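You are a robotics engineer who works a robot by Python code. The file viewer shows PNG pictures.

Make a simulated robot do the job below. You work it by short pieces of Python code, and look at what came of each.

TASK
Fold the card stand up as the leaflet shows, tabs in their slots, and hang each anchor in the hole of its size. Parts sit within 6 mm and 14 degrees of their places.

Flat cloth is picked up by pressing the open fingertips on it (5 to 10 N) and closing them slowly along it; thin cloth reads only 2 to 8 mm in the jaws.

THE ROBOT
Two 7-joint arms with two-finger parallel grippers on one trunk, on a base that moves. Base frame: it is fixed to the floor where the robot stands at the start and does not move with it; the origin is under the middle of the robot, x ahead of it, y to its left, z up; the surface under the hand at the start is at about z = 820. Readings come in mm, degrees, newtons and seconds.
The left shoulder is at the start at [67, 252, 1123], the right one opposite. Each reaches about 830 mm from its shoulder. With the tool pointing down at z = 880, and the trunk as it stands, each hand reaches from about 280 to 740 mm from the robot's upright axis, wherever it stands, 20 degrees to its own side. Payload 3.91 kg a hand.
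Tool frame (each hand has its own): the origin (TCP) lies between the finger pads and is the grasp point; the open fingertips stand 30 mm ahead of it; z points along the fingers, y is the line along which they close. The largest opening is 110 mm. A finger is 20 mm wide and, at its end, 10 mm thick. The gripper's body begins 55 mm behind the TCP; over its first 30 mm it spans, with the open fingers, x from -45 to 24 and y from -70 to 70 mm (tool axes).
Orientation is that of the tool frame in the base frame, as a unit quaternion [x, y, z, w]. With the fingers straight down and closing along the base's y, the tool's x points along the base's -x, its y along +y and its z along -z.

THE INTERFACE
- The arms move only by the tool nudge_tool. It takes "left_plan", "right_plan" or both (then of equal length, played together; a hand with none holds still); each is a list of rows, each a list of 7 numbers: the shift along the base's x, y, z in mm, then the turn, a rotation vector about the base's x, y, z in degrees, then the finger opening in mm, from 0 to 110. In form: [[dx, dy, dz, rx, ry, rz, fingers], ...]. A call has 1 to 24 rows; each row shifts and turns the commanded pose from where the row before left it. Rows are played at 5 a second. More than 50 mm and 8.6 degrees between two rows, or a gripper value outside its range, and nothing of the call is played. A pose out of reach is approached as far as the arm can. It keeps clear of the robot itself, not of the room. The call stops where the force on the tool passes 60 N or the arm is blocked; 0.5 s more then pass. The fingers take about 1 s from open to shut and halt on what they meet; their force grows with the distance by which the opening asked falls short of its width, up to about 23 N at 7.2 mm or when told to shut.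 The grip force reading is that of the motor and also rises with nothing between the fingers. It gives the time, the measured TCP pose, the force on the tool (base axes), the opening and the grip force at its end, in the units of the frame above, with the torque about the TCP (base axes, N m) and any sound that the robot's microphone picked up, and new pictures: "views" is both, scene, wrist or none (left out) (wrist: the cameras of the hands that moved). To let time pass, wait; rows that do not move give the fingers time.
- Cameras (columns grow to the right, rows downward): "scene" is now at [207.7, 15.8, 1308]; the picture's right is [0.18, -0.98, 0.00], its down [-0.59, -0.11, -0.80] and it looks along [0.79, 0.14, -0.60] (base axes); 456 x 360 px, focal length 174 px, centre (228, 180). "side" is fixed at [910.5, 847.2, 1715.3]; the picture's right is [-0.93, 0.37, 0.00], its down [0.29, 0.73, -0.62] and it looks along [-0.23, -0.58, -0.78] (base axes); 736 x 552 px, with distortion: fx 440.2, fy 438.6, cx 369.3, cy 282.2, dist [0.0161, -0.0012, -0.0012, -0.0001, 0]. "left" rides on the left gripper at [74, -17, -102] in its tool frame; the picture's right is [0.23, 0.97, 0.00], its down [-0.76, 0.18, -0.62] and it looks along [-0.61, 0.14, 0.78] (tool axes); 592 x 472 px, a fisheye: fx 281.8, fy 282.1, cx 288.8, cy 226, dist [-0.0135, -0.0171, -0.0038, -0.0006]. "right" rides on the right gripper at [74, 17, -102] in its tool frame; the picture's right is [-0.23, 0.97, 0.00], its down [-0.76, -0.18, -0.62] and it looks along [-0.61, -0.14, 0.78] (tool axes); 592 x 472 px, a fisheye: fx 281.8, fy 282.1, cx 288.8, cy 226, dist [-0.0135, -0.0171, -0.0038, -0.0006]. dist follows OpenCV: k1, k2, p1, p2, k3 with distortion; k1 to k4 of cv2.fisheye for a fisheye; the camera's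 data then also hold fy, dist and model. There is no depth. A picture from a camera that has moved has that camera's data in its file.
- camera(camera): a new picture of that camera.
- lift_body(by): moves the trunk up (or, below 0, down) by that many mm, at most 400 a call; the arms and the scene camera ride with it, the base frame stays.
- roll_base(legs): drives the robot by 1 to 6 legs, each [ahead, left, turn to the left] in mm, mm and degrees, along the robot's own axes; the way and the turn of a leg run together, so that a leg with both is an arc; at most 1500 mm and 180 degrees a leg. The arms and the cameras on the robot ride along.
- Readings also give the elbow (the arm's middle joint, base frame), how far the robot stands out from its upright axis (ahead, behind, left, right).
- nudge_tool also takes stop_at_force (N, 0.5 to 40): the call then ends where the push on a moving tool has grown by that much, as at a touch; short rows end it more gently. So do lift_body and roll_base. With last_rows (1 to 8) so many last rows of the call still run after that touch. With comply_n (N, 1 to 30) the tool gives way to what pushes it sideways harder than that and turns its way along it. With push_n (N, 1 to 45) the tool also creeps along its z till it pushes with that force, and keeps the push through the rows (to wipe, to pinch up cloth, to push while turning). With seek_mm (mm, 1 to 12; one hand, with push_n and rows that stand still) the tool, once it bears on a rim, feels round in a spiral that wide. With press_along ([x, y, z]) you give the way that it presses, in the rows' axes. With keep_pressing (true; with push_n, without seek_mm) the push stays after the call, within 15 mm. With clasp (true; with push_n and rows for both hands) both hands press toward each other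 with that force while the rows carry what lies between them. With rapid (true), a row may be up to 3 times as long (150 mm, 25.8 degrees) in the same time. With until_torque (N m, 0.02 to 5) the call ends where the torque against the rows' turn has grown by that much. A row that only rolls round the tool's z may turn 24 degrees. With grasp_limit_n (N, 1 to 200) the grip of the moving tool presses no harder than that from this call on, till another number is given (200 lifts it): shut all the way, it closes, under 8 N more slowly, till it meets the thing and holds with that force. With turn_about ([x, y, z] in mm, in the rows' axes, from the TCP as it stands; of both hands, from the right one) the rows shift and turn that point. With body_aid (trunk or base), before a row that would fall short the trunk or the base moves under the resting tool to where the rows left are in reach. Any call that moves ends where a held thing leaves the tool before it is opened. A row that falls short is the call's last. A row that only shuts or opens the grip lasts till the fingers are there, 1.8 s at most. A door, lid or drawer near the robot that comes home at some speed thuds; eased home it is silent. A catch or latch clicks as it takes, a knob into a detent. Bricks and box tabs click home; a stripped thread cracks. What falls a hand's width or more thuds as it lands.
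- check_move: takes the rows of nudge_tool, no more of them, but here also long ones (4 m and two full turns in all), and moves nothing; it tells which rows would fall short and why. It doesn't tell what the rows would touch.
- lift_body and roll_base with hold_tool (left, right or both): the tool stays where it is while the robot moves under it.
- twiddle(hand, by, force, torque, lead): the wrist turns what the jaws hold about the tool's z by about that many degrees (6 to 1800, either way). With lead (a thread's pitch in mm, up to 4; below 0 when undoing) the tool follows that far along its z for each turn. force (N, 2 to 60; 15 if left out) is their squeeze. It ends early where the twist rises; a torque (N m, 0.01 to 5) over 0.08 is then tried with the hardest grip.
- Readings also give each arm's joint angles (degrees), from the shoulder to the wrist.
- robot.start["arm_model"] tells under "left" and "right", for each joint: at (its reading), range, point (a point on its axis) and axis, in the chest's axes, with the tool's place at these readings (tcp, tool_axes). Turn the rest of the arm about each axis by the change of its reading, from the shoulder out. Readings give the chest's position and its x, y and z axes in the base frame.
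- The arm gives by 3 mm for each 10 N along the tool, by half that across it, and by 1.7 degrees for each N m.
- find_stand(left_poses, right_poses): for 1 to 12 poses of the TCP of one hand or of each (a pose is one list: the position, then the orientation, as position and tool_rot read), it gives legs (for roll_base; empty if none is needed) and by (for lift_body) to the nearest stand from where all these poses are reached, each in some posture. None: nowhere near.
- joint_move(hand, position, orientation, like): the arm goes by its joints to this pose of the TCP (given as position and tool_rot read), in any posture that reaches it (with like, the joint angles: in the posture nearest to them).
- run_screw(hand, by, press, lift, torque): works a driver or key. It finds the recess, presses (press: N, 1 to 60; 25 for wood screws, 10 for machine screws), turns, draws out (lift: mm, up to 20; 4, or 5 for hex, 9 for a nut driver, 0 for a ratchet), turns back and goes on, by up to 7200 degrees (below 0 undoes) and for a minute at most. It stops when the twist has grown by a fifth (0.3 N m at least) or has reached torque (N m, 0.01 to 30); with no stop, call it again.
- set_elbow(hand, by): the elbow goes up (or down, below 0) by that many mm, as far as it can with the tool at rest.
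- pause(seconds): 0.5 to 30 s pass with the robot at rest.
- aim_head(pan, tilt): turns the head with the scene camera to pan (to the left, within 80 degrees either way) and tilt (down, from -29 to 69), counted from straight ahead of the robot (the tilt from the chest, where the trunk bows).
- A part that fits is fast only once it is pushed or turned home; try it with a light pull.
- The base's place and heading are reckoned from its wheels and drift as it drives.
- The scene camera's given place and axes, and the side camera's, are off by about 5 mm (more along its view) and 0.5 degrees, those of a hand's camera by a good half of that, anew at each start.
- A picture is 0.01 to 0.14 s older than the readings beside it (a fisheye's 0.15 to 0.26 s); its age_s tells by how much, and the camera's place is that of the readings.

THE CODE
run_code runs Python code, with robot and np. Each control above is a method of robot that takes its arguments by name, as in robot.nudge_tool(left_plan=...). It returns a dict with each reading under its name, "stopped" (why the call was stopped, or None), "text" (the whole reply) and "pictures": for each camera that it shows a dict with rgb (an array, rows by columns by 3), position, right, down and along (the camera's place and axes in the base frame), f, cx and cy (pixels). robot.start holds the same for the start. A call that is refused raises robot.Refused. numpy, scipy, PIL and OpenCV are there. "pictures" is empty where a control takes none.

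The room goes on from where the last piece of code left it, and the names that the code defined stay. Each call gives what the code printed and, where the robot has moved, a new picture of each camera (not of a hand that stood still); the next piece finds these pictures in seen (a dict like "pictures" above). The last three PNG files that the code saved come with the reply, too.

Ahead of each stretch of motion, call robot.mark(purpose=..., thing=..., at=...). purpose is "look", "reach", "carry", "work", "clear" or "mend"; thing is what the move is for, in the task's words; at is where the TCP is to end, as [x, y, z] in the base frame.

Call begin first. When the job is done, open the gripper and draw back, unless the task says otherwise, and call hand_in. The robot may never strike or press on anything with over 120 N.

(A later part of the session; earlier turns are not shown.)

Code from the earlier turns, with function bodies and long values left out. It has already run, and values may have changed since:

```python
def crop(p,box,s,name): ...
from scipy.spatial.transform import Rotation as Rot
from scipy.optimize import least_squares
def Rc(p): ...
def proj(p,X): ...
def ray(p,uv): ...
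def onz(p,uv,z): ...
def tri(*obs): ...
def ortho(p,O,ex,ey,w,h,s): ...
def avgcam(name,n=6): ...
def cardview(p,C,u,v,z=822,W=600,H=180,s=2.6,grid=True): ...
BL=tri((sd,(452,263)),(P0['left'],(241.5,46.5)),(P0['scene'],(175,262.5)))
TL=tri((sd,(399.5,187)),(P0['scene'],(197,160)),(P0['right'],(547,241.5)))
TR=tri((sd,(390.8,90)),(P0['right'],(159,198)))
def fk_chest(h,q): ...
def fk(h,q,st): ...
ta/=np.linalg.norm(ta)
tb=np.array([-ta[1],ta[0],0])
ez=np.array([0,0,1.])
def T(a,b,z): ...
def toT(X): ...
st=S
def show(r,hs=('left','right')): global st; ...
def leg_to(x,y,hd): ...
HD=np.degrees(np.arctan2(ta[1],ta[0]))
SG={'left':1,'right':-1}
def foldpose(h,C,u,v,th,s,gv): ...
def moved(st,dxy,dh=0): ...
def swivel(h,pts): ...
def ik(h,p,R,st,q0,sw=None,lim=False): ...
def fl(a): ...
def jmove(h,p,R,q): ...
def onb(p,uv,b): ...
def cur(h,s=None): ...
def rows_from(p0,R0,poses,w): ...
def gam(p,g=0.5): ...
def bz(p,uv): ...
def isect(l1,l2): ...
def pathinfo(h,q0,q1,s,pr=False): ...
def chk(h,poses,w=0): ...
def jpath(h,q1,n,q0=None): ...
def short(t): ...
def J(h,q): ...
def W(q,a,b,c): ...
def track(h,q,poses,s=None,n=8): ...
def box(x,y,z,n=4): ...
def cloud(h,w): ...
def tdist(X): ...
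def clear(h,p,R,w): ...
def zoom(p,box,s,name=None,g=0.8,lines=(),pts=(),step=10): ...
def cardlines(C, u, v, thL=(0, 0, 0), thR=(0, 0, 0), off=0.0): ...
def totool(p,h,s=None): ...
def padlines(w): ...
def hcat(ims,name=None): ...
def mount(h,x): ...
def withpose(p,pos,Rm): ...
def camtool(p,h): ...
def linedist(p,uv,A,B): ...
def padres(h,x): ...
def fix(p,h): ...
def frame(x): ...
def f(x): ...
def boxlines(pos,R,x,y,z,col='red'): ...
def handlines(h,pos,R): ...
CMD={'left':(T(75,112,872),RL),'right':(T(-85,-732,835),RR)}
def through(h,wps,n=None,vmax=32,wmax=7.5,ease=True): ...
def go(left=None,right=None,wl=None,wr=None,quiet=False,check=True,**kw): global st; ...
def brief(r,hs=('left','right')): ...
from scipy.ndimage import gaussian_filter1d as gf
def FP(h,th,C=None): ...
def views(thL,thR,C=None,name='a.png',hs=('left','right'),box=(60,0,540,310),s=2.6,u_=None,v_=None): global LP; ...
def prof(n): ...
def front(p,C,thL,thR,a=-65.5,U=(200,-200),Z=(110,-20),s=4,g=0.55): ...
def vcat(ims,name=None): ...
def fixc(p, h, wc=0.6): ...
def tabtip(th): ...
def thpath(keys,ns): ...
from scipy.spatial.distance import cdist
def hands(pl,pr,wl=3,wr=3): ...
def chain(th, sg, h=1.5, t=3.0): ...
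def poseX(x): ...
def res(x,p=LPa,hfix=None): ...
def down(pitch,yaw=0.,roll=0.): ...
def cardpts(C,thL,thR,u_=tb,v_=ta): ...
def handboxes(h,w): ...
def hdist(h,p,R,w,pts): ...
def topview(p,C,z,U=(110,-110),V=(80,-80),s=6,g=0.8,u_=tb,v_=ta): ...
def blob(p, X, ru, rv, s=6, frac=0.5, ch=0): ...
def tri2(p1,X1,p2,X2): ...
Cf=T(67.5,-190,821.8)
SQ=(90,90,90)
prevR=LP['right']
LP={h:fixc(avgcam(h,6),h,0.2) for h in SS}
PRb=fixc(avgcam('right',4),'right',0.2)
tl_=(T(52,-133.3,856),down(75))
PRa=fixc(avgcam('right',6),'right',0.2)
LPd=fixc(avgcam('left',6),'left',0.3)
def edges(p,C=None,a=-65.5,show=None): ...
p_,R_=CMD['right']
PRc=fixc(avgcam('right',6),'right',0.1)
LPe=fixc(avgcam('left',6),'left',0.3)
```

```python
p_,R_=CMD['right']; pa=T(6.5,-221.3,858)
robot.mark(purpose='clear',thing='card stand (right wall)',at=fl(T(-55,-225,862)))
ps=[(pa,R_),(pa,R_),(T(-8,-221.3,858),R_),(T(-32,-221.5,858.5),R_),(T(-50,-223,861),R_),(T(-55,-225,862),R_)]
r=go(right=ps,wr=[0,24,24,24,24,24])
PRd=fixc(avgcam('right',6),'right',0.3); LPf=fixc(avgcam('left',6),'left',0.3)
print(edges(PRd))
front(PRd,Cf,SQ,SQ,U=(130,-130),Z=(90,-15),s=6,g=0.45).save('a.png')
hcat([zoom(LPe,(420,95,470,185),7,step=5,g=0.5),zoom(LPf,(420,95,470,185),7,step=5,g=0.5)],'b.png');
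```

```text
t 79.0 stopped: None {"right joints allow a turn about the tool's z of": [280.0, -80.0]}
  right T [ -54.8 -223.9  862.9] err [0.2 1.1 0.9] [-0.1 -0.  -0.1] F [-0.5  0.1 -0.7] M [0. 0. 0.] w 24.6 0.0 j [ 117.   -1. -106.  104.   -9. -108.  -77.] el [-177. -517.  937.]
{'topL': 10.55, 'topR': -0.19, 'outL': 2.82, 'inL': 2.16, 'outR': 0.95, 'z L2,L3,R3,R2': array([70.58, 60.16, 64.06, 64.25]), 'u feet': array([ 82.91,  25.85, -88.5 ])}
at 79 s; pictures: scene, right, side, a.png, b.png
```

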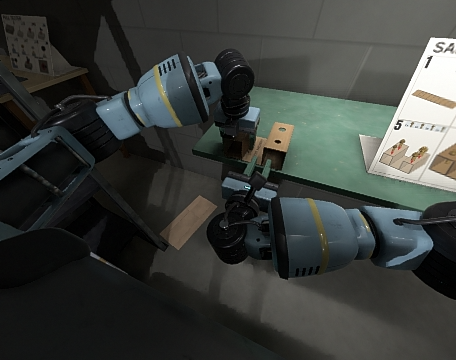

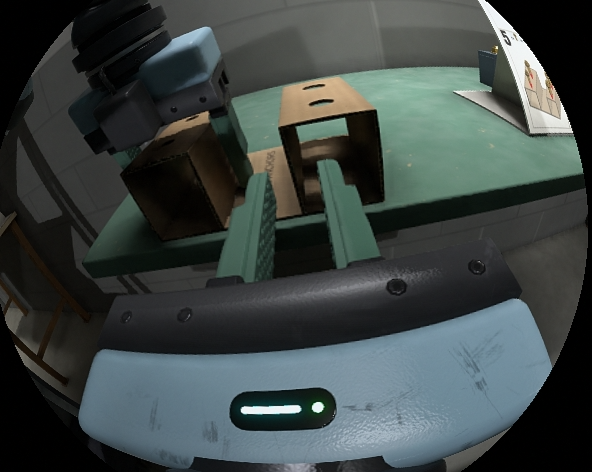

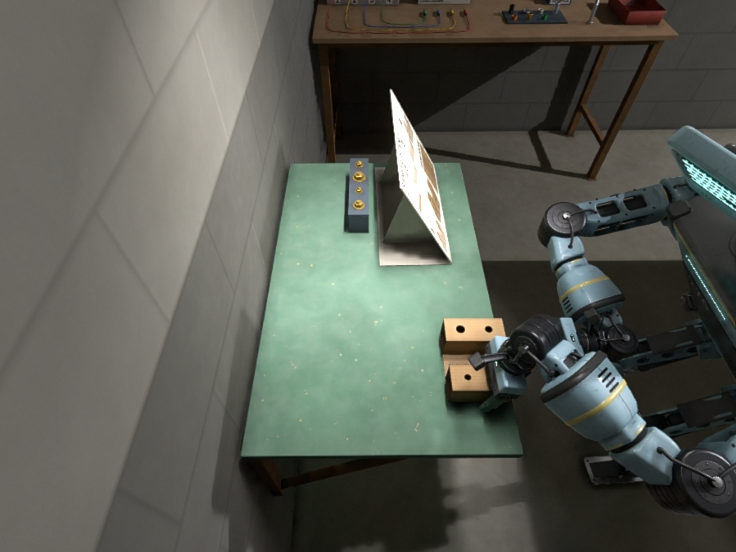

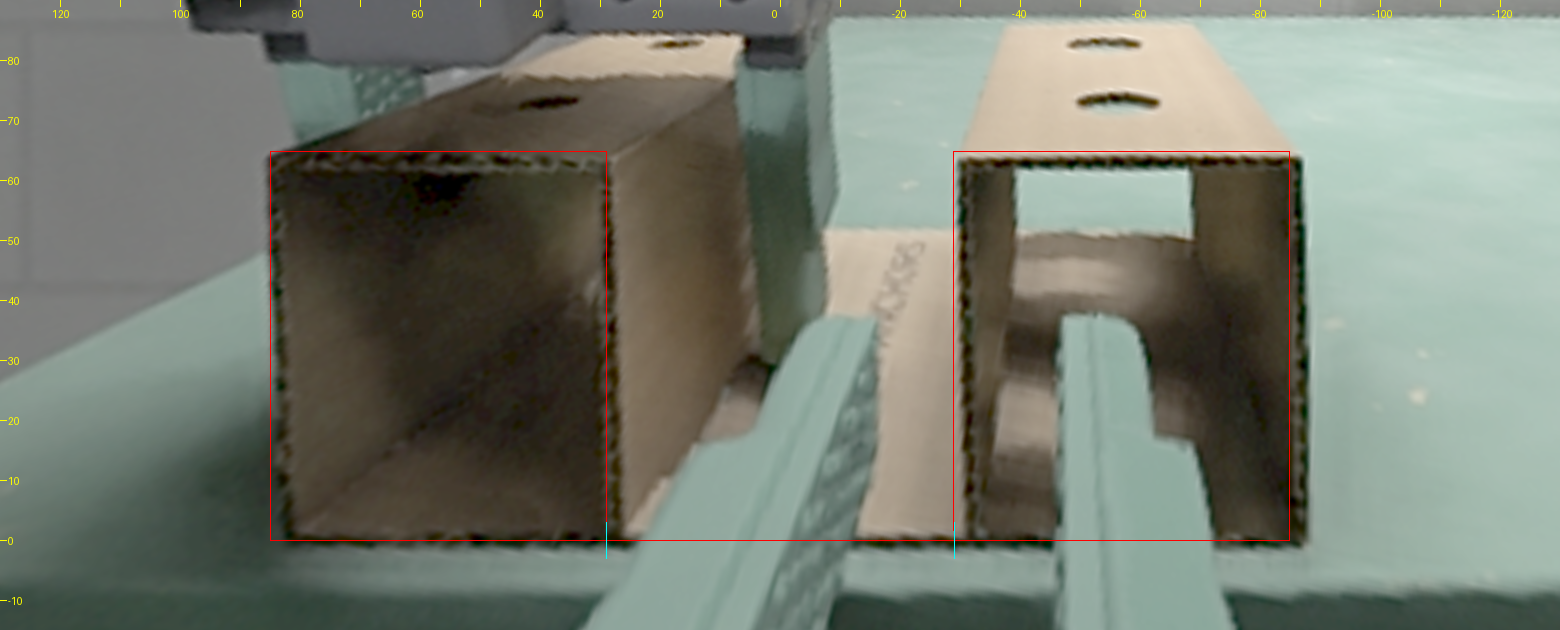

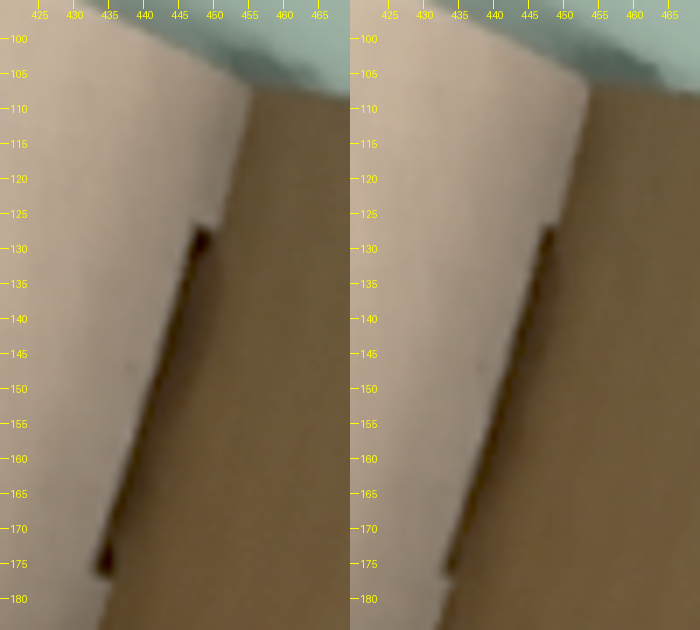

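```python
sdA=avgcam('side',12)
i1=zoom(sdA,(338,152,382,238),14,step=5,g=0.8); i2=zoom(PRc,(488,40,536,100),14,step=5,g=0.6)
hcat([i1,i2],'a.png')
for q in [(349,231.5),(368.3,231.5)]: print(toT(onz(sdA,q,820)))
bb=toT(onz(sdA,(358.6,231.5),820))[1]; zt=onb(sdA,(358.5,214),bb)[2]; print('top',zt)
for q in [(348.5,214),(368.3,214),(349.7,158),(368,158),(358.6,204.3),(359,189.7),(359,176.3),(359,163.8)]: print(toT(onz(sdA,q,zt)))
print(toT(BL[0]),toT(TL[0]),toT(TR[0]))
```

```text
[ 357.43 -622.07  820.  ]
[ 302.31 -621.69  820.  ]
top 887.401392688102
[ 356.35 -622.07  887.4 ]
[ 302.19 -621.7   887.4 ]
[ 358.18 -874.18  887.4 ]
[ 301.68 -873.81  887.4 ]
[ 329.03 -661.37  887.4 ]
[ 328.37 -723.89  887.4 ]
[ 328.82 -784.8   887.4 ]
[ 329.26 -844.93  887.4 ]
[  81.22 -495.24  827.18] [ 232.18 -491.67 1086.6 ] [ 237.83 -911.55 1084.76]
at 79 s; pictures: a.png
```

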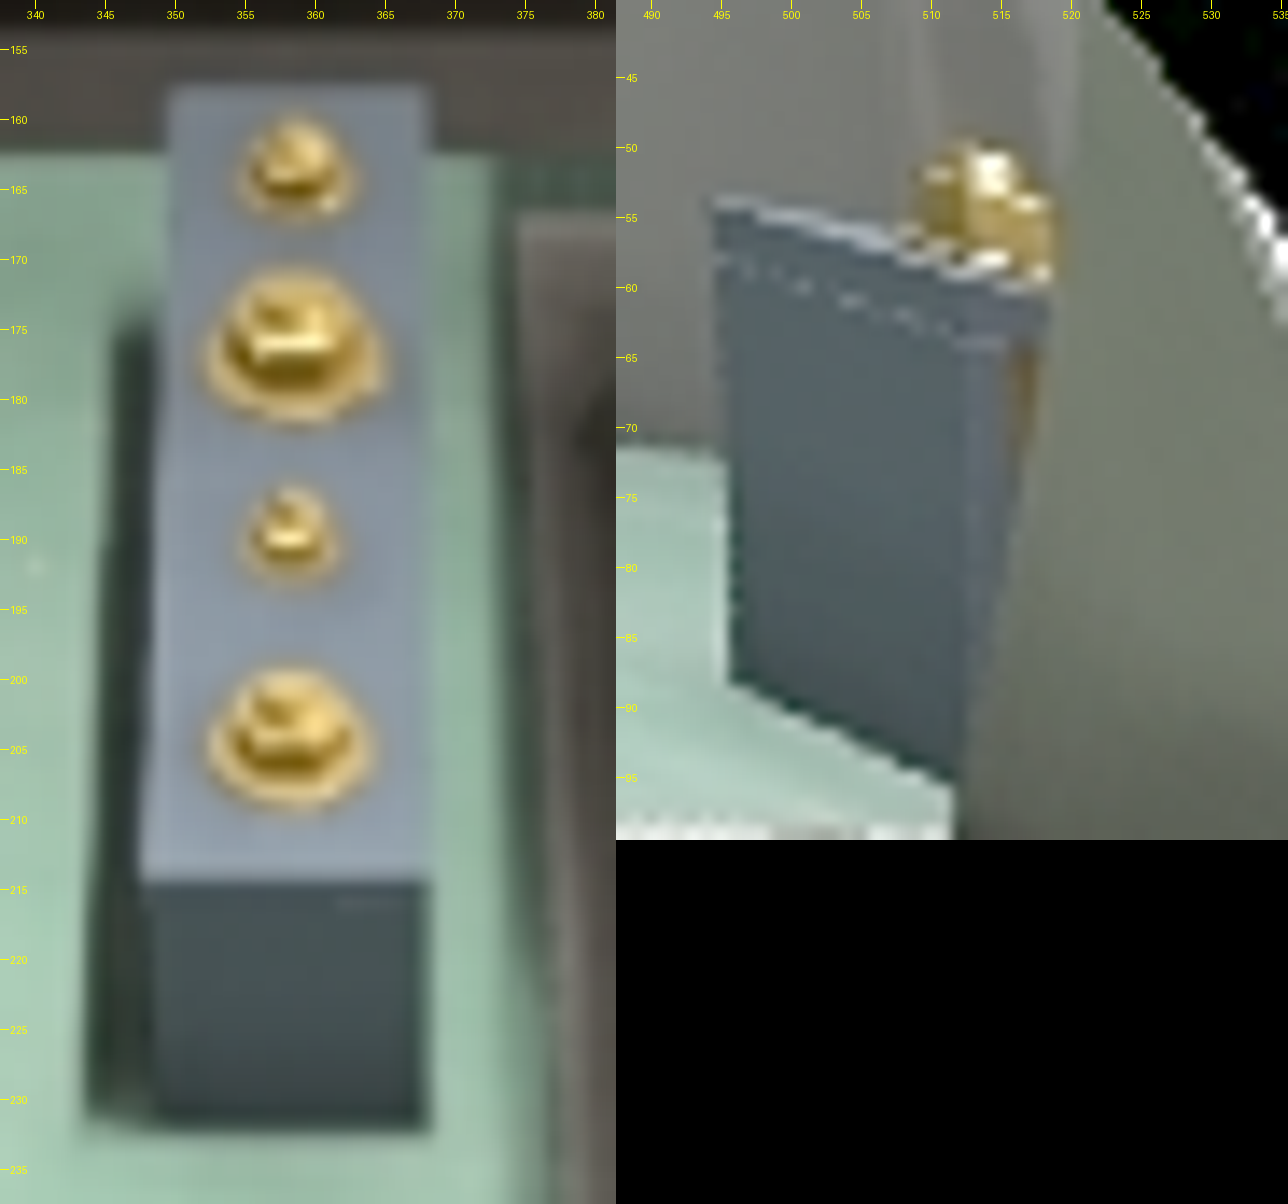

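```python
def stance(ar,br,hd,cx=25,cz=1255,bow=17):
    h=np.radians(HD+hd); f=np.array([np.cos(h),np.sin(h),0]); l=np.array([-f[1],f[0],0]); b=np.radians(bow)
    return {'chest position':T(ar,br,cz)+f*cx,'chest axes':[np.cos(b)*f-np.sin(b)*ez,l,np.sin(b)*f+np.cos(b)*ez]}
LEAF=np.array([T(81+t*(152+5*(-b-490)/420),b,827+t*260) for t in np.linspace(0,1,16) for b in np.linspace(-487,-912,60)])
def armclear(pts,P=None):
    P=LEAF if P is None else P
    wr,f0,el,sh=pts[5],pts[4],pts[3],pts[1]; d=(f0-wr)/np.linalg.norm(f0-wr)
    t=(P-wr)@d; rho=np.linalg.norm(P-wr-t[:,None]*d,axis=1); o=[np.linalg.norm(P-wr,axis=1).min()-62,np.linalg.norm(P-el,axis=1).min()-85]
    for t0_,t1_,r_ in ((0,65,48),(65,130,70),(130,200,64),(200,300,52)):
        o.append(np.hypot(np.maximum(np.maximum(t0_-t,t-t1_),0),np.maximum(rho-r_,0)).min())
    o.append(cdist(P,np.linspace(sh,el,12)).min()-70)
    return min(o)
def wrist_ik(h,W_,sw,s):
    # elbow/forearm geometry for wrist point W_ and swivel sw
    sh=np.array(s['chest axes']).T@np.array([20,252*SG[h],0])+s['chest position']; D=np.linalg.norm(W_-sh); lu,lf=np.hypot(333,30),np.hypot(307,30)
    if D>632: return None
    n=(W_-sh)/D; dn=-ez+n*n[2]; dn/=np.linalg.norm(dn); out=np.cross(n,dn)*SG[h]; e=np.cos(np.radians(sw))*dn+np.sin(np.radians(sw))*out
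    x=(D*D+lu*lu-lf*lf)/2/D; y=np.sqrt(lu*lu-x*x); el=sh+n*x+e*y; an=np.arctan2(y,D-x)+np.arctan2(30,307)
    d=-np.cos(an)*n+np.sin(an)*e
    return np.array([sh,sh,sh,el,W_+d*209,W_]),d
ANC=[T(329,b,922) for b in (-656,-717,-778,-839)]
for hd in (-20,-35,-50):
  for ar in (-250,):
    for br in (-560,-640,-720,-800):
        s=stance(ar,br,hd); row=[]
        for A in (ANC[0],ANC[3]):
            best=[]
            for sw in range(80,150,3):
                w=wrist_ik('left',A+ez*190,sw,s)
                if w is None: continue
                if np.degrees(np.arcsin(w[1][2]))<23: best.append((round(armclear(w[0])),sw))
            row.append((max(best),[b for b in best if b[1]==89]) if best else None)
        sh=toT(np.array(s['chest axes']).T@np.array([20,252,0])+s['chest position'])
        print(hd,ar,br,'shoulder',sh.round(),row)
print(swivel('left',fk('left',st['left_joint angles'],st)[2]))
w=wrist_ik('left',fk('left',st['left_joint angles'],st)[2][5],swivel('left',fk('left',st['left_joint angles'],st)[2]),st); print(w[0][3:5],fk('left',st['left_joint angles'],st)[2][3:5])
```

```text
-20 -250 -560 shoulder [-122. -338. 1249.] [((20, 110), [(3, 89)]), None]
-20 -250 -640 shoulder [-122. -418. 1249.] [((20, 107), [(2, 89)]), None]
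-20 -250 -720 shoulder [-122. -498. 1249.] [((16, 104), [(0, 89)]), ((16, 110), [(1, 89)])]
-20 -250 -800 shoulder [-122. -578. 1249.] [((10, 104), [(0, 89)]), ((19, 107), [(2, 89)])]
-35 -250 -560 shoulder [ -69. -379. 1249.] [((30, 104), [(21, 89)]), ((15, 122), [(2, 89)])]
-35 -250 -640 shoulder [ -69. -459. 1249.] [((28, 104), [(15, 89)]), ((26, 110), [(3, 89)])]
-35 -250 -720 shoulder [ -69. -539. 1249.] [((23, 104), [(5, 89)]), ((29, 107), [(4, 89)])]
-35 -250 -800 shoulder [ -69. -619. 1249.] [((15, 104), [(0, 89)]), ((27, 104), [(1, 89)])]
-50 -250 -560 shoulder [ -29. -432. 1249.] [((35, 104), [(29, 89)]), ((32, 107), [(13, 89)])]
-50 -250 -640 shoulder [ -29. -512. 1249.] [((33, 104), [(20, 89)]), ((33, 104), [(21, 89)])]
-50 -250 -720 shoulder [ -29. -592. 1249.] [((24, 104), [(4, 89)]), ((33, 104), [(18, 89)])]
-50 -250 -800 shoulder [ -29. -672. 1249.] [((13, 104), [(0, 89)]), ((33, 104), [(5, 89)])]
76.21446383878576
[[371.05 856.22 975.95]
 [426.29 771.85 994.3 ]] [[370.84 856.26 975.96]
 [426.19 771.72 994.35]]
at 79 s; pictures: none, as the robot has not moved
```

```python
Rg=Rot.from_rotvec(ta*-2.0,degrees=True).as_matrix()@down(68)
g0=(T(38,-134,864),Rg); g1=(T(165,-162,864),Rg)
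cp=cardpts(T(67.5,-192.3,821),(87.7,92.3,87.7),(91,89,91))
park=(T(-125,-720,885),down(0,-20))
a_=through('left',[g0],n=3)
psL=a_+[g0]*5
print([hdist('left',*p,76,cp) for p in a_])
tt=prof(10); slide=[(g0[0]+(g1[0]-g0[0])*t,Rg) for t in tt]
psR=through('right',[(T(-75,-330,870),down(0,-3)),park],n=18)
print([min(clear('right',*p,24).values()) for p in psR],[hands(p,q,76,24) for p,q in zip(psL,psR)])
print(robot.check_move(left_plan=rows_from(*CMD['left'],psL+slide,76),right_plan=rows_from(*CMD['right'],psR,24))['text'])
```

```text
['f1:7', 'f1:10', 'f2b:10']
[40, 45, 50, 55, 59, 63, 67, 71, 75, 79, 83, 86, 89, 92, 95, 97, 99, 99] [47, 62, 86, 114, 143, 163, 186, 210]
right hand would fall short: row 11, 12, 13, 14, 15, 16, 17 (row 11: joint 4 at its end (1 is at the shoulder); short by 17.0 mm and 1.0 degrees; the last pose is in reach with the trunk moved by 50.0 mm; with body_aid the robot looks for a place from which the rows are in reach)
at 79 s; pictures: scene, side
```

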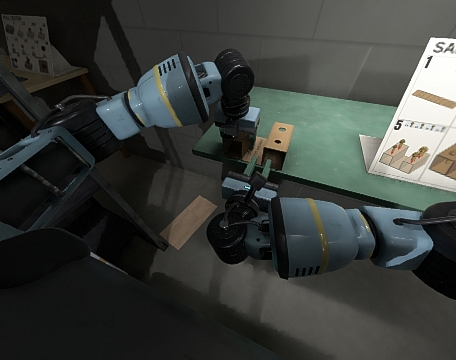

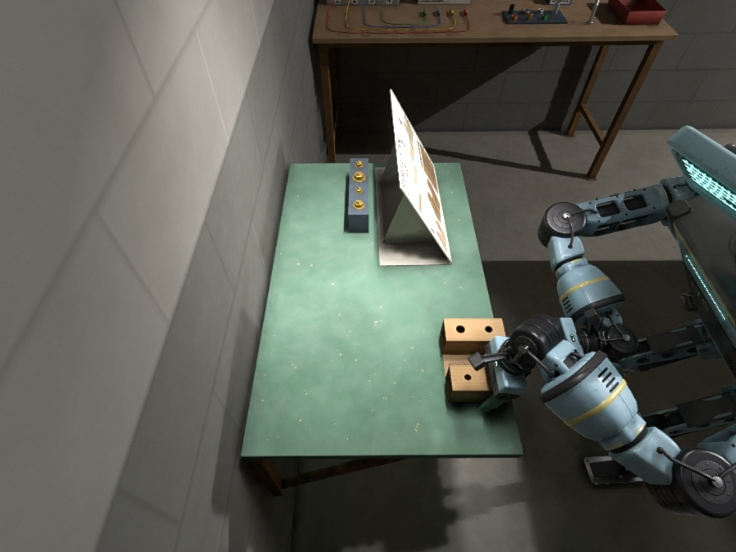

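```python
park=(T(-78,-540,845),down(0,0))
psR=through('right',[park],n=13)
print([min(clear('right',*p,24).values()) for p in psR],robot.check_move(left_plan=rows_from(*CMD['left'],psL+slide,76),right_plan=rows_from(*CMD['right'],psR+[park]*5,24))['text'])
robot.mark(purpose='reach',thing='card stand (left box)',at=fl(g0[0]))
r=go(left=a_+[g0]*2,wl=[76,72,68,0,0],grasp_limit_n=9)
assert 54<r['left_grip_width']<62
tt=prof(13); slide=[(g0[0]+(g1[0]-g0[0])*t,Rg) for t in tt]
robot.mark(purpose='carry',thing='card stand (in from the table edge)',at=fl(g1[0]))
r=go(left=slide,right=psR)
```

```text
[37, 37, 37, 37, 38, 38, 39, 40, 41, 42, 43, 44, 45] every row is in reach
t 81.1 stopped: None {'left_mean force': [-0.08, 0.17, 0.3], 'right_mean force': [-0.42, 0.0, -0.11], "left joints allow a turn about the tool's z of": [50.0, -310.0]}
  left T [  38.8 -133.6  864.8] err [0.8 0.4 0.8] [-0.2  0.   0.1] F [-0.1 -0.5 -0.5] M [ 0.01 -0.03  0.  ] w 58.4 8.9 j [ 119.   34.  -74.   94.   68.  -90. -123.] el [-213.  114.  973.]
t 84.1 stopped: None {"left joints allow a turn about the tool's z of": [20.0, -330.0], "right joints allow a turn about the tool's z of": [360.0, -120.0]}
  left T [ 166.6 -160.5  864. ] err [1.6 1.5 0. ] [-0.2  0.  -0. ] F [ 0.7 -0.2  1.8] M [0.01 0.03 0.01] w 58.4 8.9 j [ 123.   11.  -73.   46.   67.  -81. -146.] el [-174.  -13.  993.]
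  right T [ -78.2 -540.6  843. ] err [-0.2 -0.6 -2. ] [-0.1 -0.  -0.1] F [-0.2  0.9 -0.1] M [0.04 0.03 0.  ] w 24.6 0.1 j [ 122.   58. -123.  139.  -31.  -88.  -69.] el [-307. -818.  968.]
at 84 s; pictures: scene, right, left, side
```

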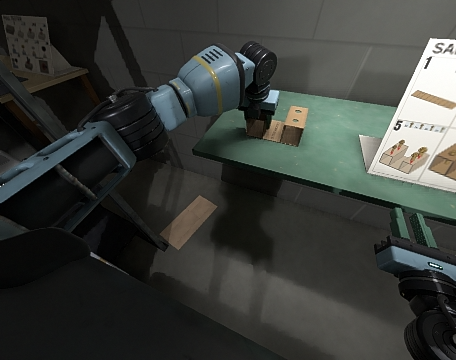

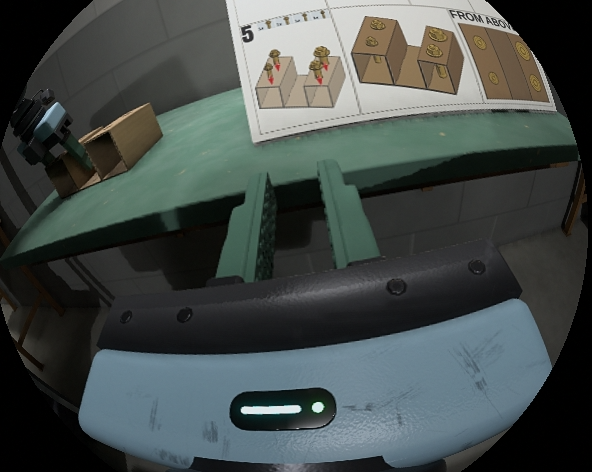

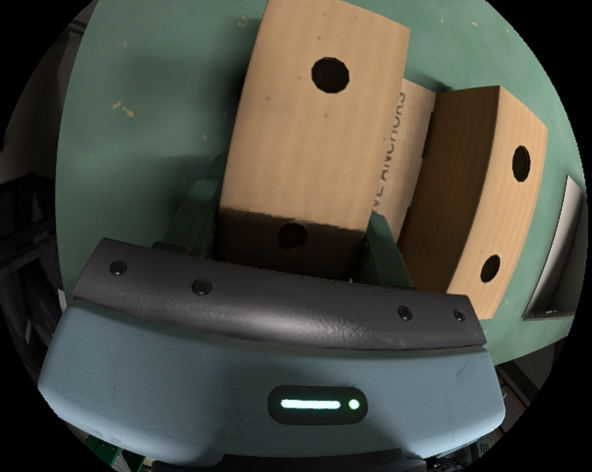

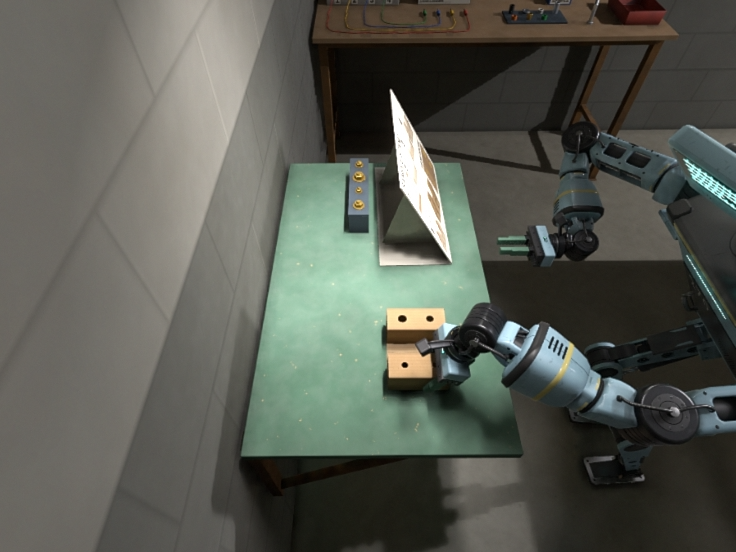

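```python
cp=cardpts(T(195,-220,821),(87.7,92.3,87.7),(91,89,91))
up=(T(105,-158,950),down(72))
ps=[CMD['left']]+through('left',[(T(148,-160.5,905),Rg),up],n=6)
print([hdist('left',*p,80,cp) for p in ps])
robot.mark(purpose='clear',thing='card stand',at=fl(up[0]))
r=go(left=ps,wl=80)
LPg=fixc(avgcam('left',6),'left',0.4)
Cs=T(195,-220,821)
topview(LPg,Cs,885.5,U=(110,-110),s=6).save('a.png')
HO={'LF':(59,-31),'LB':(59,31),'RF':(-56,-31),'RB':(-56,31)}
for k,(uu,vv) in HO.items(): print(k,blob(LPg,Cs+tb*uu+ta*vv+ez*64.5,17,17))
```

```text
['f2b:11', 'f2b:11', 'f2:11', 'f2:12', 'f1:22', 'f1:34', 'f1:40']
t 86.4 stopped: None {"left joints allow a turn about the tool's z of": [30.0, -320.0]}
  left T [ 105.3 -157.6  948.6] err [ 0.3  0.4 -1.4] [ 0.2 -0.1 -0. ] F [-0.3  0.7  1.2] M [ 0.   -0.01 -0.02] w 79.7 0.0 j [ 131.   18.  -73.   63.   73.  -96. -138.] el [-181.   29. 1032.]
LF (array([ 163.4, -162.3,  885.5]), array([11.2, 11.5]))
LB (array([ 225.2, -162.8,  885.5]), array([14., 14.]))
RF (array([ 162.7, -278.1,  885.5]), array([17.5, 17.5]))
RB (array([ 224.5, -278.6,  885.5]), array([20.7, 20.3]))
at 86 s; pictures: scene, left, side, a.png
```

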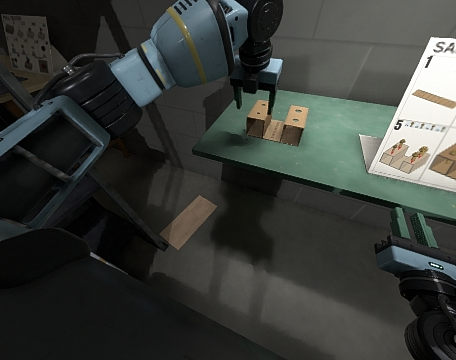

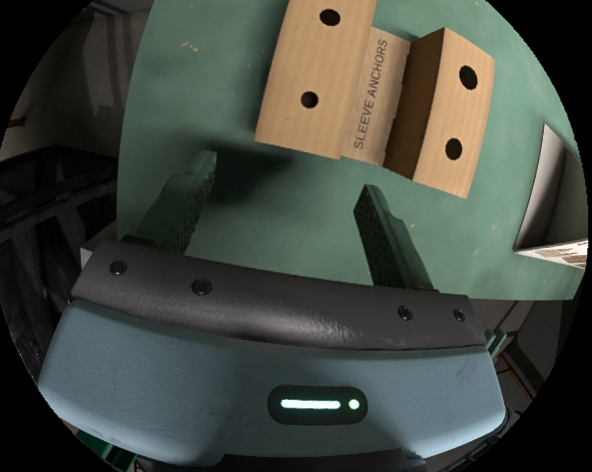

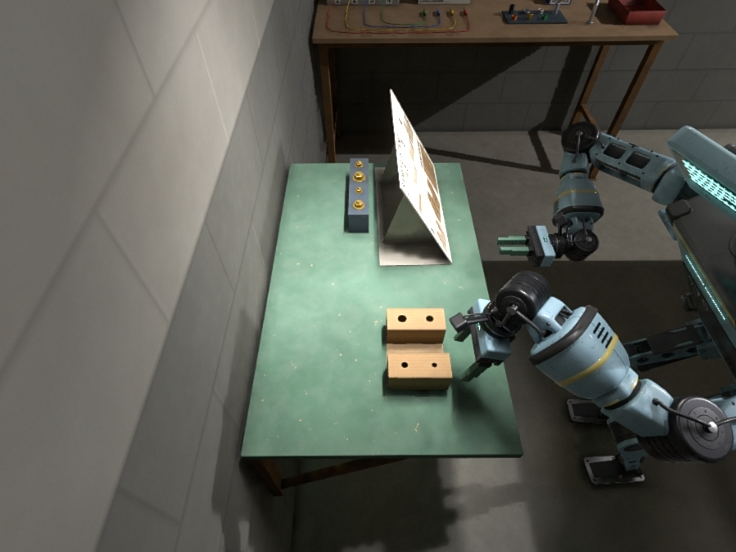

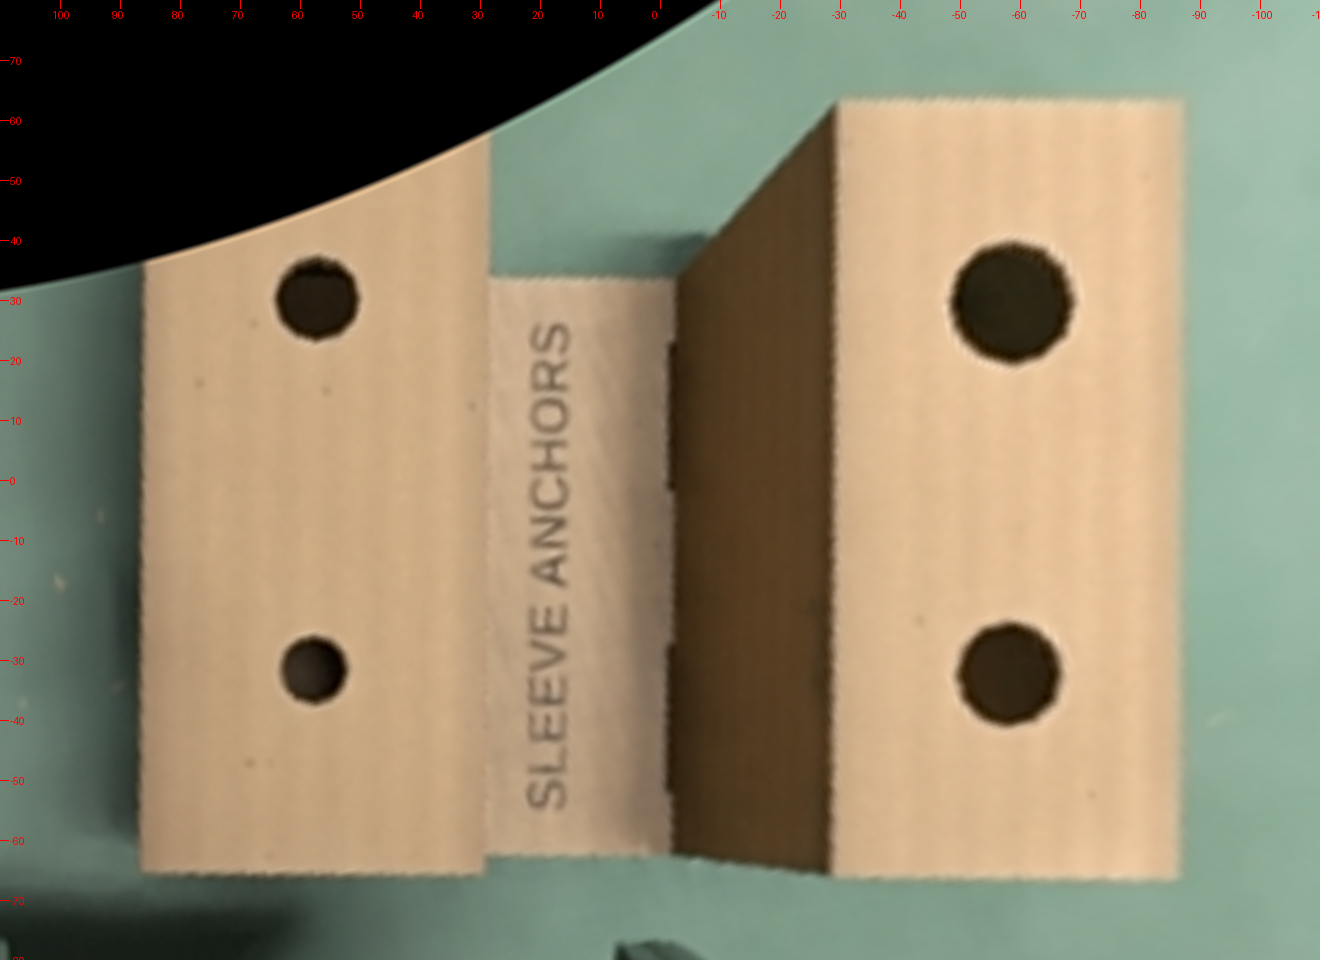

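```python
robot.mark(purpose='reach',thing='anchors',at=fl(ANC[0]))
r=robot.lift_body(by=245); show(r); print(r['text'][r['text'].find('trunk travel'):])
for h in CMD: CMD[h]=cur(h)
sdB=avgcam('side',3); zoom(sdB,(436,20,736,552),2.6,'a.png',g=0.6,step=20);
```

```text
t 90.0 stopped: None {}
  left pos [565.0, 518.9, 1209.1] T [ 101.31 -156.55 1209.1 ] q [0.969, -0.182, 0.165, 0.03] F [0.2, 0.5, 0.2] M [-0.01, 0.0, 0.01] w 79.7 0.1
     j [108.5, -5.1, -48.6, 13.2, 46.6, -88.1, -165.4] elbowT [-256.6  -100.29 1315.7 ]
  right pos [260.6, 225.3, 1086.4] T [ -77.27 -539.92 1086.4 ] q [0.696, -0.128, 0.694, 0.13] F [0.6, 0.1, 0.2] M [-0.02, -0.01, 0.04] w 24.6 0.0
     j [64.5, 56.3, -80.6, 124.7, -29.8, -68.5, -84.1] elbowT [-405.51 -813.73 1132.2 ]
trunk travel left (down, up): [-502.0, 12.0]
robot x, y, heading: [-136.1, 635.8, -21.1]
stands out: [752.0, 280.0, 314.0, 579.0]
chest position: [-139.8, 636.8, 1253.5]
chest axes: [[0.9192, -0.3524, -0.1759], [0.3579, 0.9338, -0.0002], [0.1643, -0.0627, 0.9844]]
head pan, tilt: [22.0, 48.0]
at 90 s; pictures: scene, right, left, side, a.png
```

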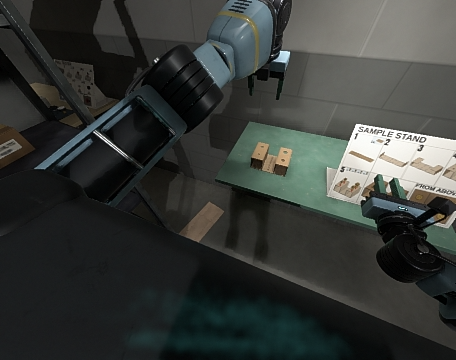

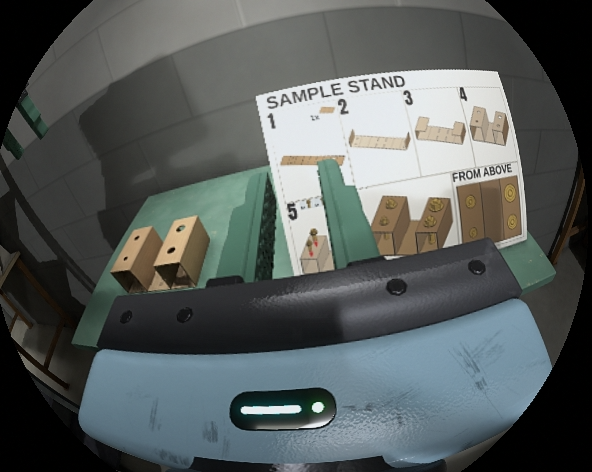

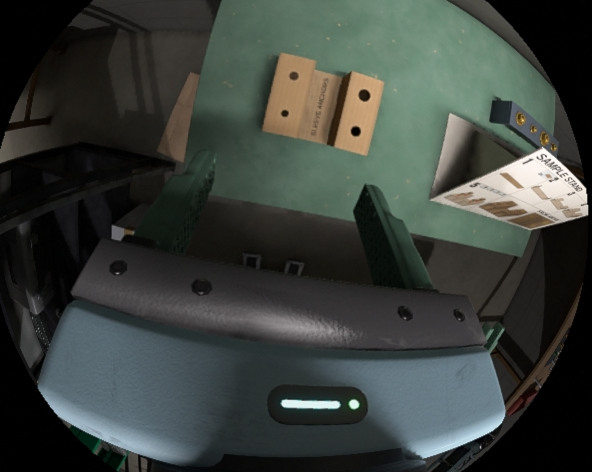

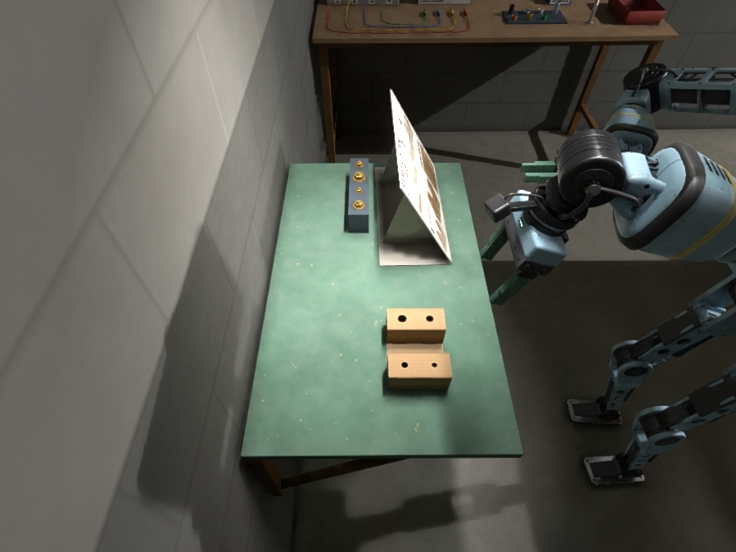

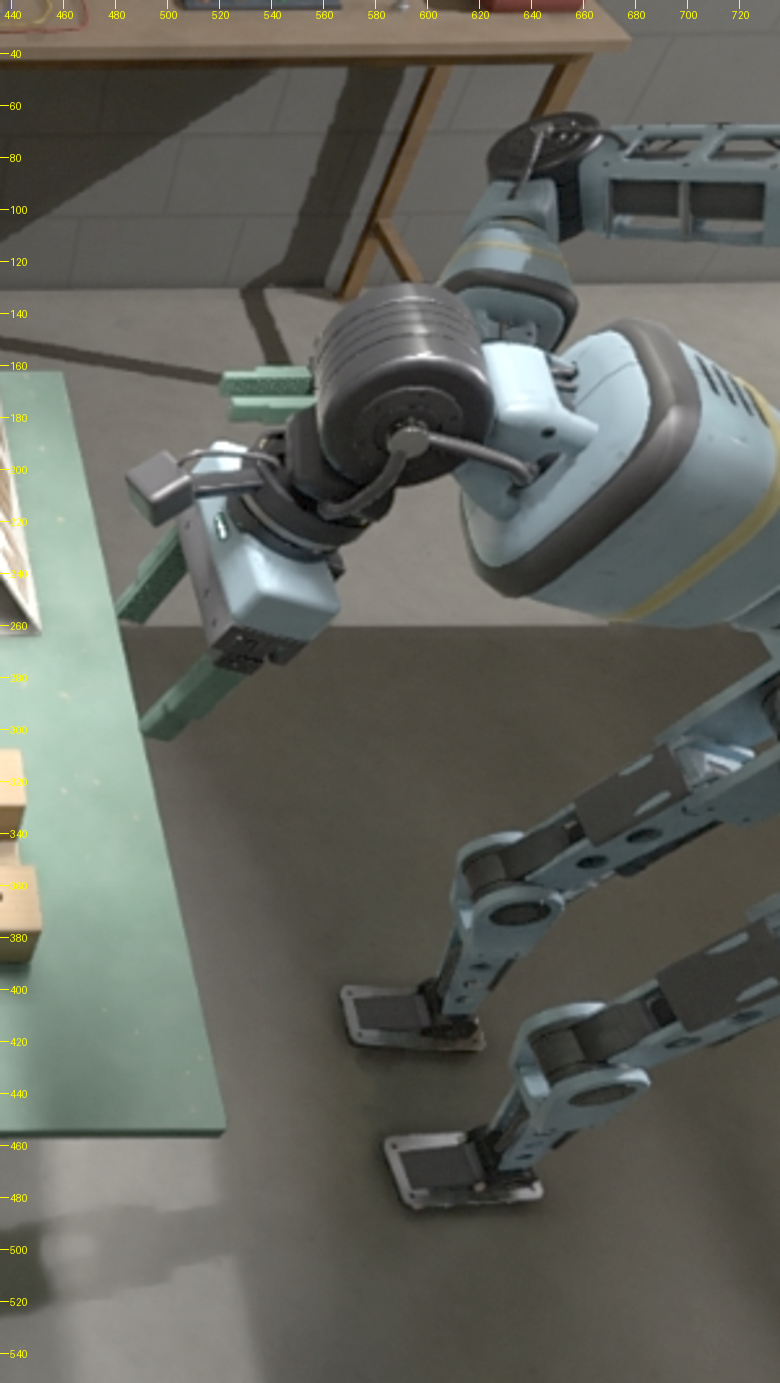

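```python
def rel(ar,br,hd):
    x,y,h0=st['robot x, y, heading']; Rz=Rot.from_euler('z',h0-(HD+hd),degrees=True).as_matrix(); o1=T(ar,br,0); o0=np.array([x,y,0.])
    return lambda p,R:(o0+Rz@(p-o1),Rz@R)
HOLE={'LF':(163.4,-162.3),'LB':(225.2,-162.8),'RF':(162.7,-278.1),'RB':(224.5,-278.6)}
for (ar,br,hd) in [(-240,-620,-42),(-240,-600,-35)]:
  f_=rel(ar,br,hd)
  for ya,yh in [(0,70)]:
    seq=[(T(335,-640,1150),down(90,ya)),(ANC[0],down(90,ya)),(ANC[0]+ez*70,down(90,ya)),(T(325,-430,992),down(90,(ya+yh)/2)),(T(*HOLE['LF'],992),down(90,yh)),(T(*HOLE['LF'],920),down(90,yh)),(T(*HOLE['LF'],950),down(90,yh)),
         (T(325,-430,960),down(90,(ya+yh)/2)),(ANC[3]+ez*40,down(90,ya)),(ANC[3],down(90,ya))]
    sq=[f_(*p) for p in seq]
    print((ar,br,hd),ya,yh,chk('left',sq,40))
    s_=stance(ar,br,hd,-4,1253.5,10.1)
    for (p,R),(q,e,pts) in zip(seq,track('left',st['left_joint angles'],sq,n=6)):
        pts=fk('left',q,s_)[2]; print('   ',toT(p).round(),q.round(),round(e,1),'sw',round(swivel('left',pts)),'clear',round(armclear(pts)),hdist('left',p,R,40,LEAF))
```

```text
(-240, -620, -42) 0 70 every row is in reach
    [ 335. -640. 1150.] [  83.   59.  -52.  102.   86. -115.  -99.] 0.0 sw 67 clear 90 f1:96
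    [ 329. -656.  922.] [  62.   57.  -62.   98.   69.  -88. -101.] 0.0 sw 78 clear 5 j6:43
    [ 329. -656.  992.] [  68.   58.  -59.  102.   74.  -96. -100.] 0.0 sw 76 clear 37 mot:49
    [ 325. -430.  992.] [ 56.  99. -63. 116.  88. -72. -84.] 0.0 sw 105 clear 82 mot:63
    [ 163. -162.  992.] [  63.  143. -103.  122.  101.  -45.  -97.] 0.0 sw 135 clear 268 j6:268
    [ 163. -162.  920.] [  66.  133. -114.  117.   92.  -36.  -90.] 0.0 sw 141 clear 268 j6:262
    [ 163. -162.  950.] [  64.  137. -109.  119.   96.  -40.  -93.] 0.0 sw 138 clear 268 j6:264
    [ 325. -430.  960.] [ 67.  96. -78. 114.  84. -70. -84.] 0.0 sw 105 clear 63 j6:61
    [ 329. -839.  962.] [  84.   29.  -79.   68.   76.  -88. -100.] 0.0 sw 80 clear 1 j6:46
    [ 329. -839.  922.] [  81.   27.  -80.   65.   74.  -84. -101.] 0.0 sw 80 clear -17 j6:41
(-240, -600, -35) 0 70 every row is in reach
    [ 335. -640. 1150.] [  88.   44.  -57.   92.   82. -115. -102.] 0.0 sw 66 clear 87 f1:96
    [ 329. -656.  922.] [  68.   42.  -65.   88.   67.  -91. -105.] 0.0 sw 73 clear 0 j6:43
    [ 329. -656.  992.] [  74.   44.  -63.   92.   71.  -98. -103.] 0.0 sw 71 clear 23 mot:49
    [ 325. -430.  992.] [ 60.  82. -58. 110.  82. -85. -83.] 0.0 sw 91 clear 82 mot:63
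    [ 163. -162.  992.] [ 60. 133. -92. 125.  96. -49. -86.] 0.0 sw 130 clear 283 j6:268
    [ 163. -162.  920.] [  60.  124. -102.  120.   87.  -40.  -80.] 0.0 sw 137 clear 270 j6:262
    [ 163. -162.  950.] [ 60. 128. -98. 122.  90. -43. -83.] 0.0 sw 134 clear 274 j6:264
    [ 325. -430.  960.] [ 69.  81. -73. 109.  81. -78. -82.] 0.0 sw 95 clear 63 j6:61
    [ 329. -839.  962.] [  86.   11.  -79.   49.   74.  -87. -109.] 0.0 sw 77 clear 9 j6:46
    [ 329. -839.  922.] [  83.    9.  -80.   44.   73.  -83. -111.] 0.0 sw 77 clear -4 j6:41
at 90 s; pictures: scene, side
```

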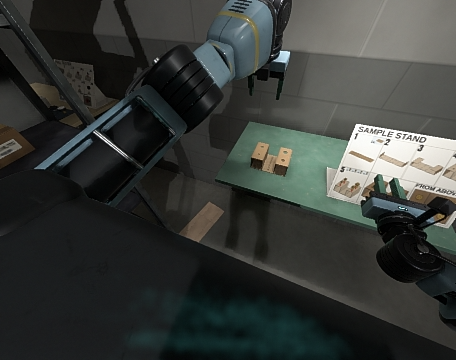

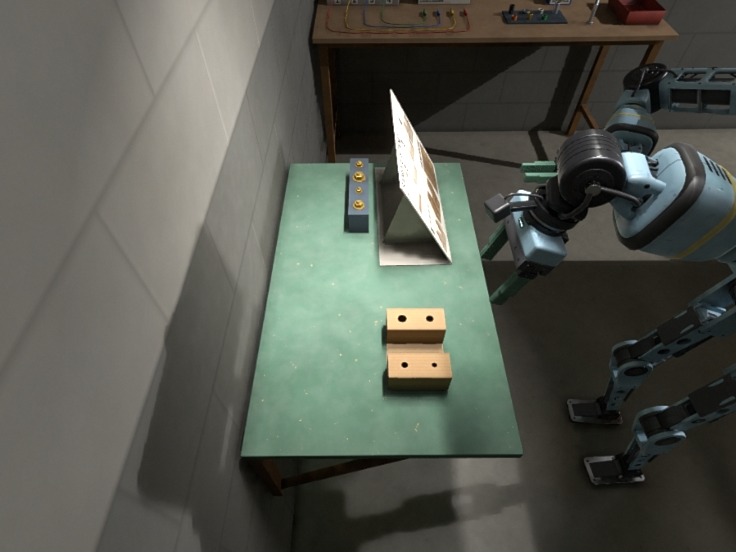

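```python
LPh=fixc(avgcam('left',4),'left',0.0)
g=T(-242,-610,0); leg=leg_to(g[0],g[1],HD-38); print(leg)
robot.mark(purpose='reach',thing='anchors',at=fl(ANC[2]))
r=robot.roll_base(legs=[leg]); show(r); print(toT(np.r_[r['robot x, y, heading'][:2],0]),r['robot x, y, heading'][2]-HD)
r=robot.aim_head(pan=48,tilt=45); show(r,['left'])
for h in CMD: CMD[h]=cur(h)
```

```text
[443.00033680415544, -181.94549278874223, -37.956753691167016]
t 93.2 stopped: None {}
  left pos [572.3, -293.9, 1211.7] T [ 400.16 -912.46 1211.7 ] q [0.862, -0.478, 0.149, 0.082] F [0.1, -0.6, 0.2] M [-0.02, 0.01, 0.01] w 79.7 0.1
     j [108.7, -5.1, -48.7, 13.3, 46.6, -88.1, -165.3] elbowT [ 145.94 -653.5  1317.7 ]
  right pos [152.7, -346.8, 1089.2] T [   27.58 -1112.58  1089.2 ] q [0.619, -0.342, 0.618, 0.343] F [-0.1, 0.6, 0.3] M [0.01, 0.01, -0.01] w 24.6 0.1
     j [64.7, 56.3, -80.5, 124.8, -29.5, -68.4, -84.1] elbowT [ -397.27 -1134.6   1131.7 ]
[-243.27 -611.97    0.  ] -36.54324630883298
t 94.5 stopped: None {}
  left pos [572.3, -293.5, 1211.9] T [ 400.02 -912.08 1211.9 ] q [0.862, -0.478, 0.149, 0.082] F [0.0, 0.1, 0.5] M [-0.02, 0.03, 0.0] w 79.7 0.0
     j [108.7, -5.0, -48.7, 13.3, 46.6, -88.1, -165.3] elbowT [ 147.32 -653.18 1314.6 ]
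at 95 s; pictures: scene, right, left, side
```

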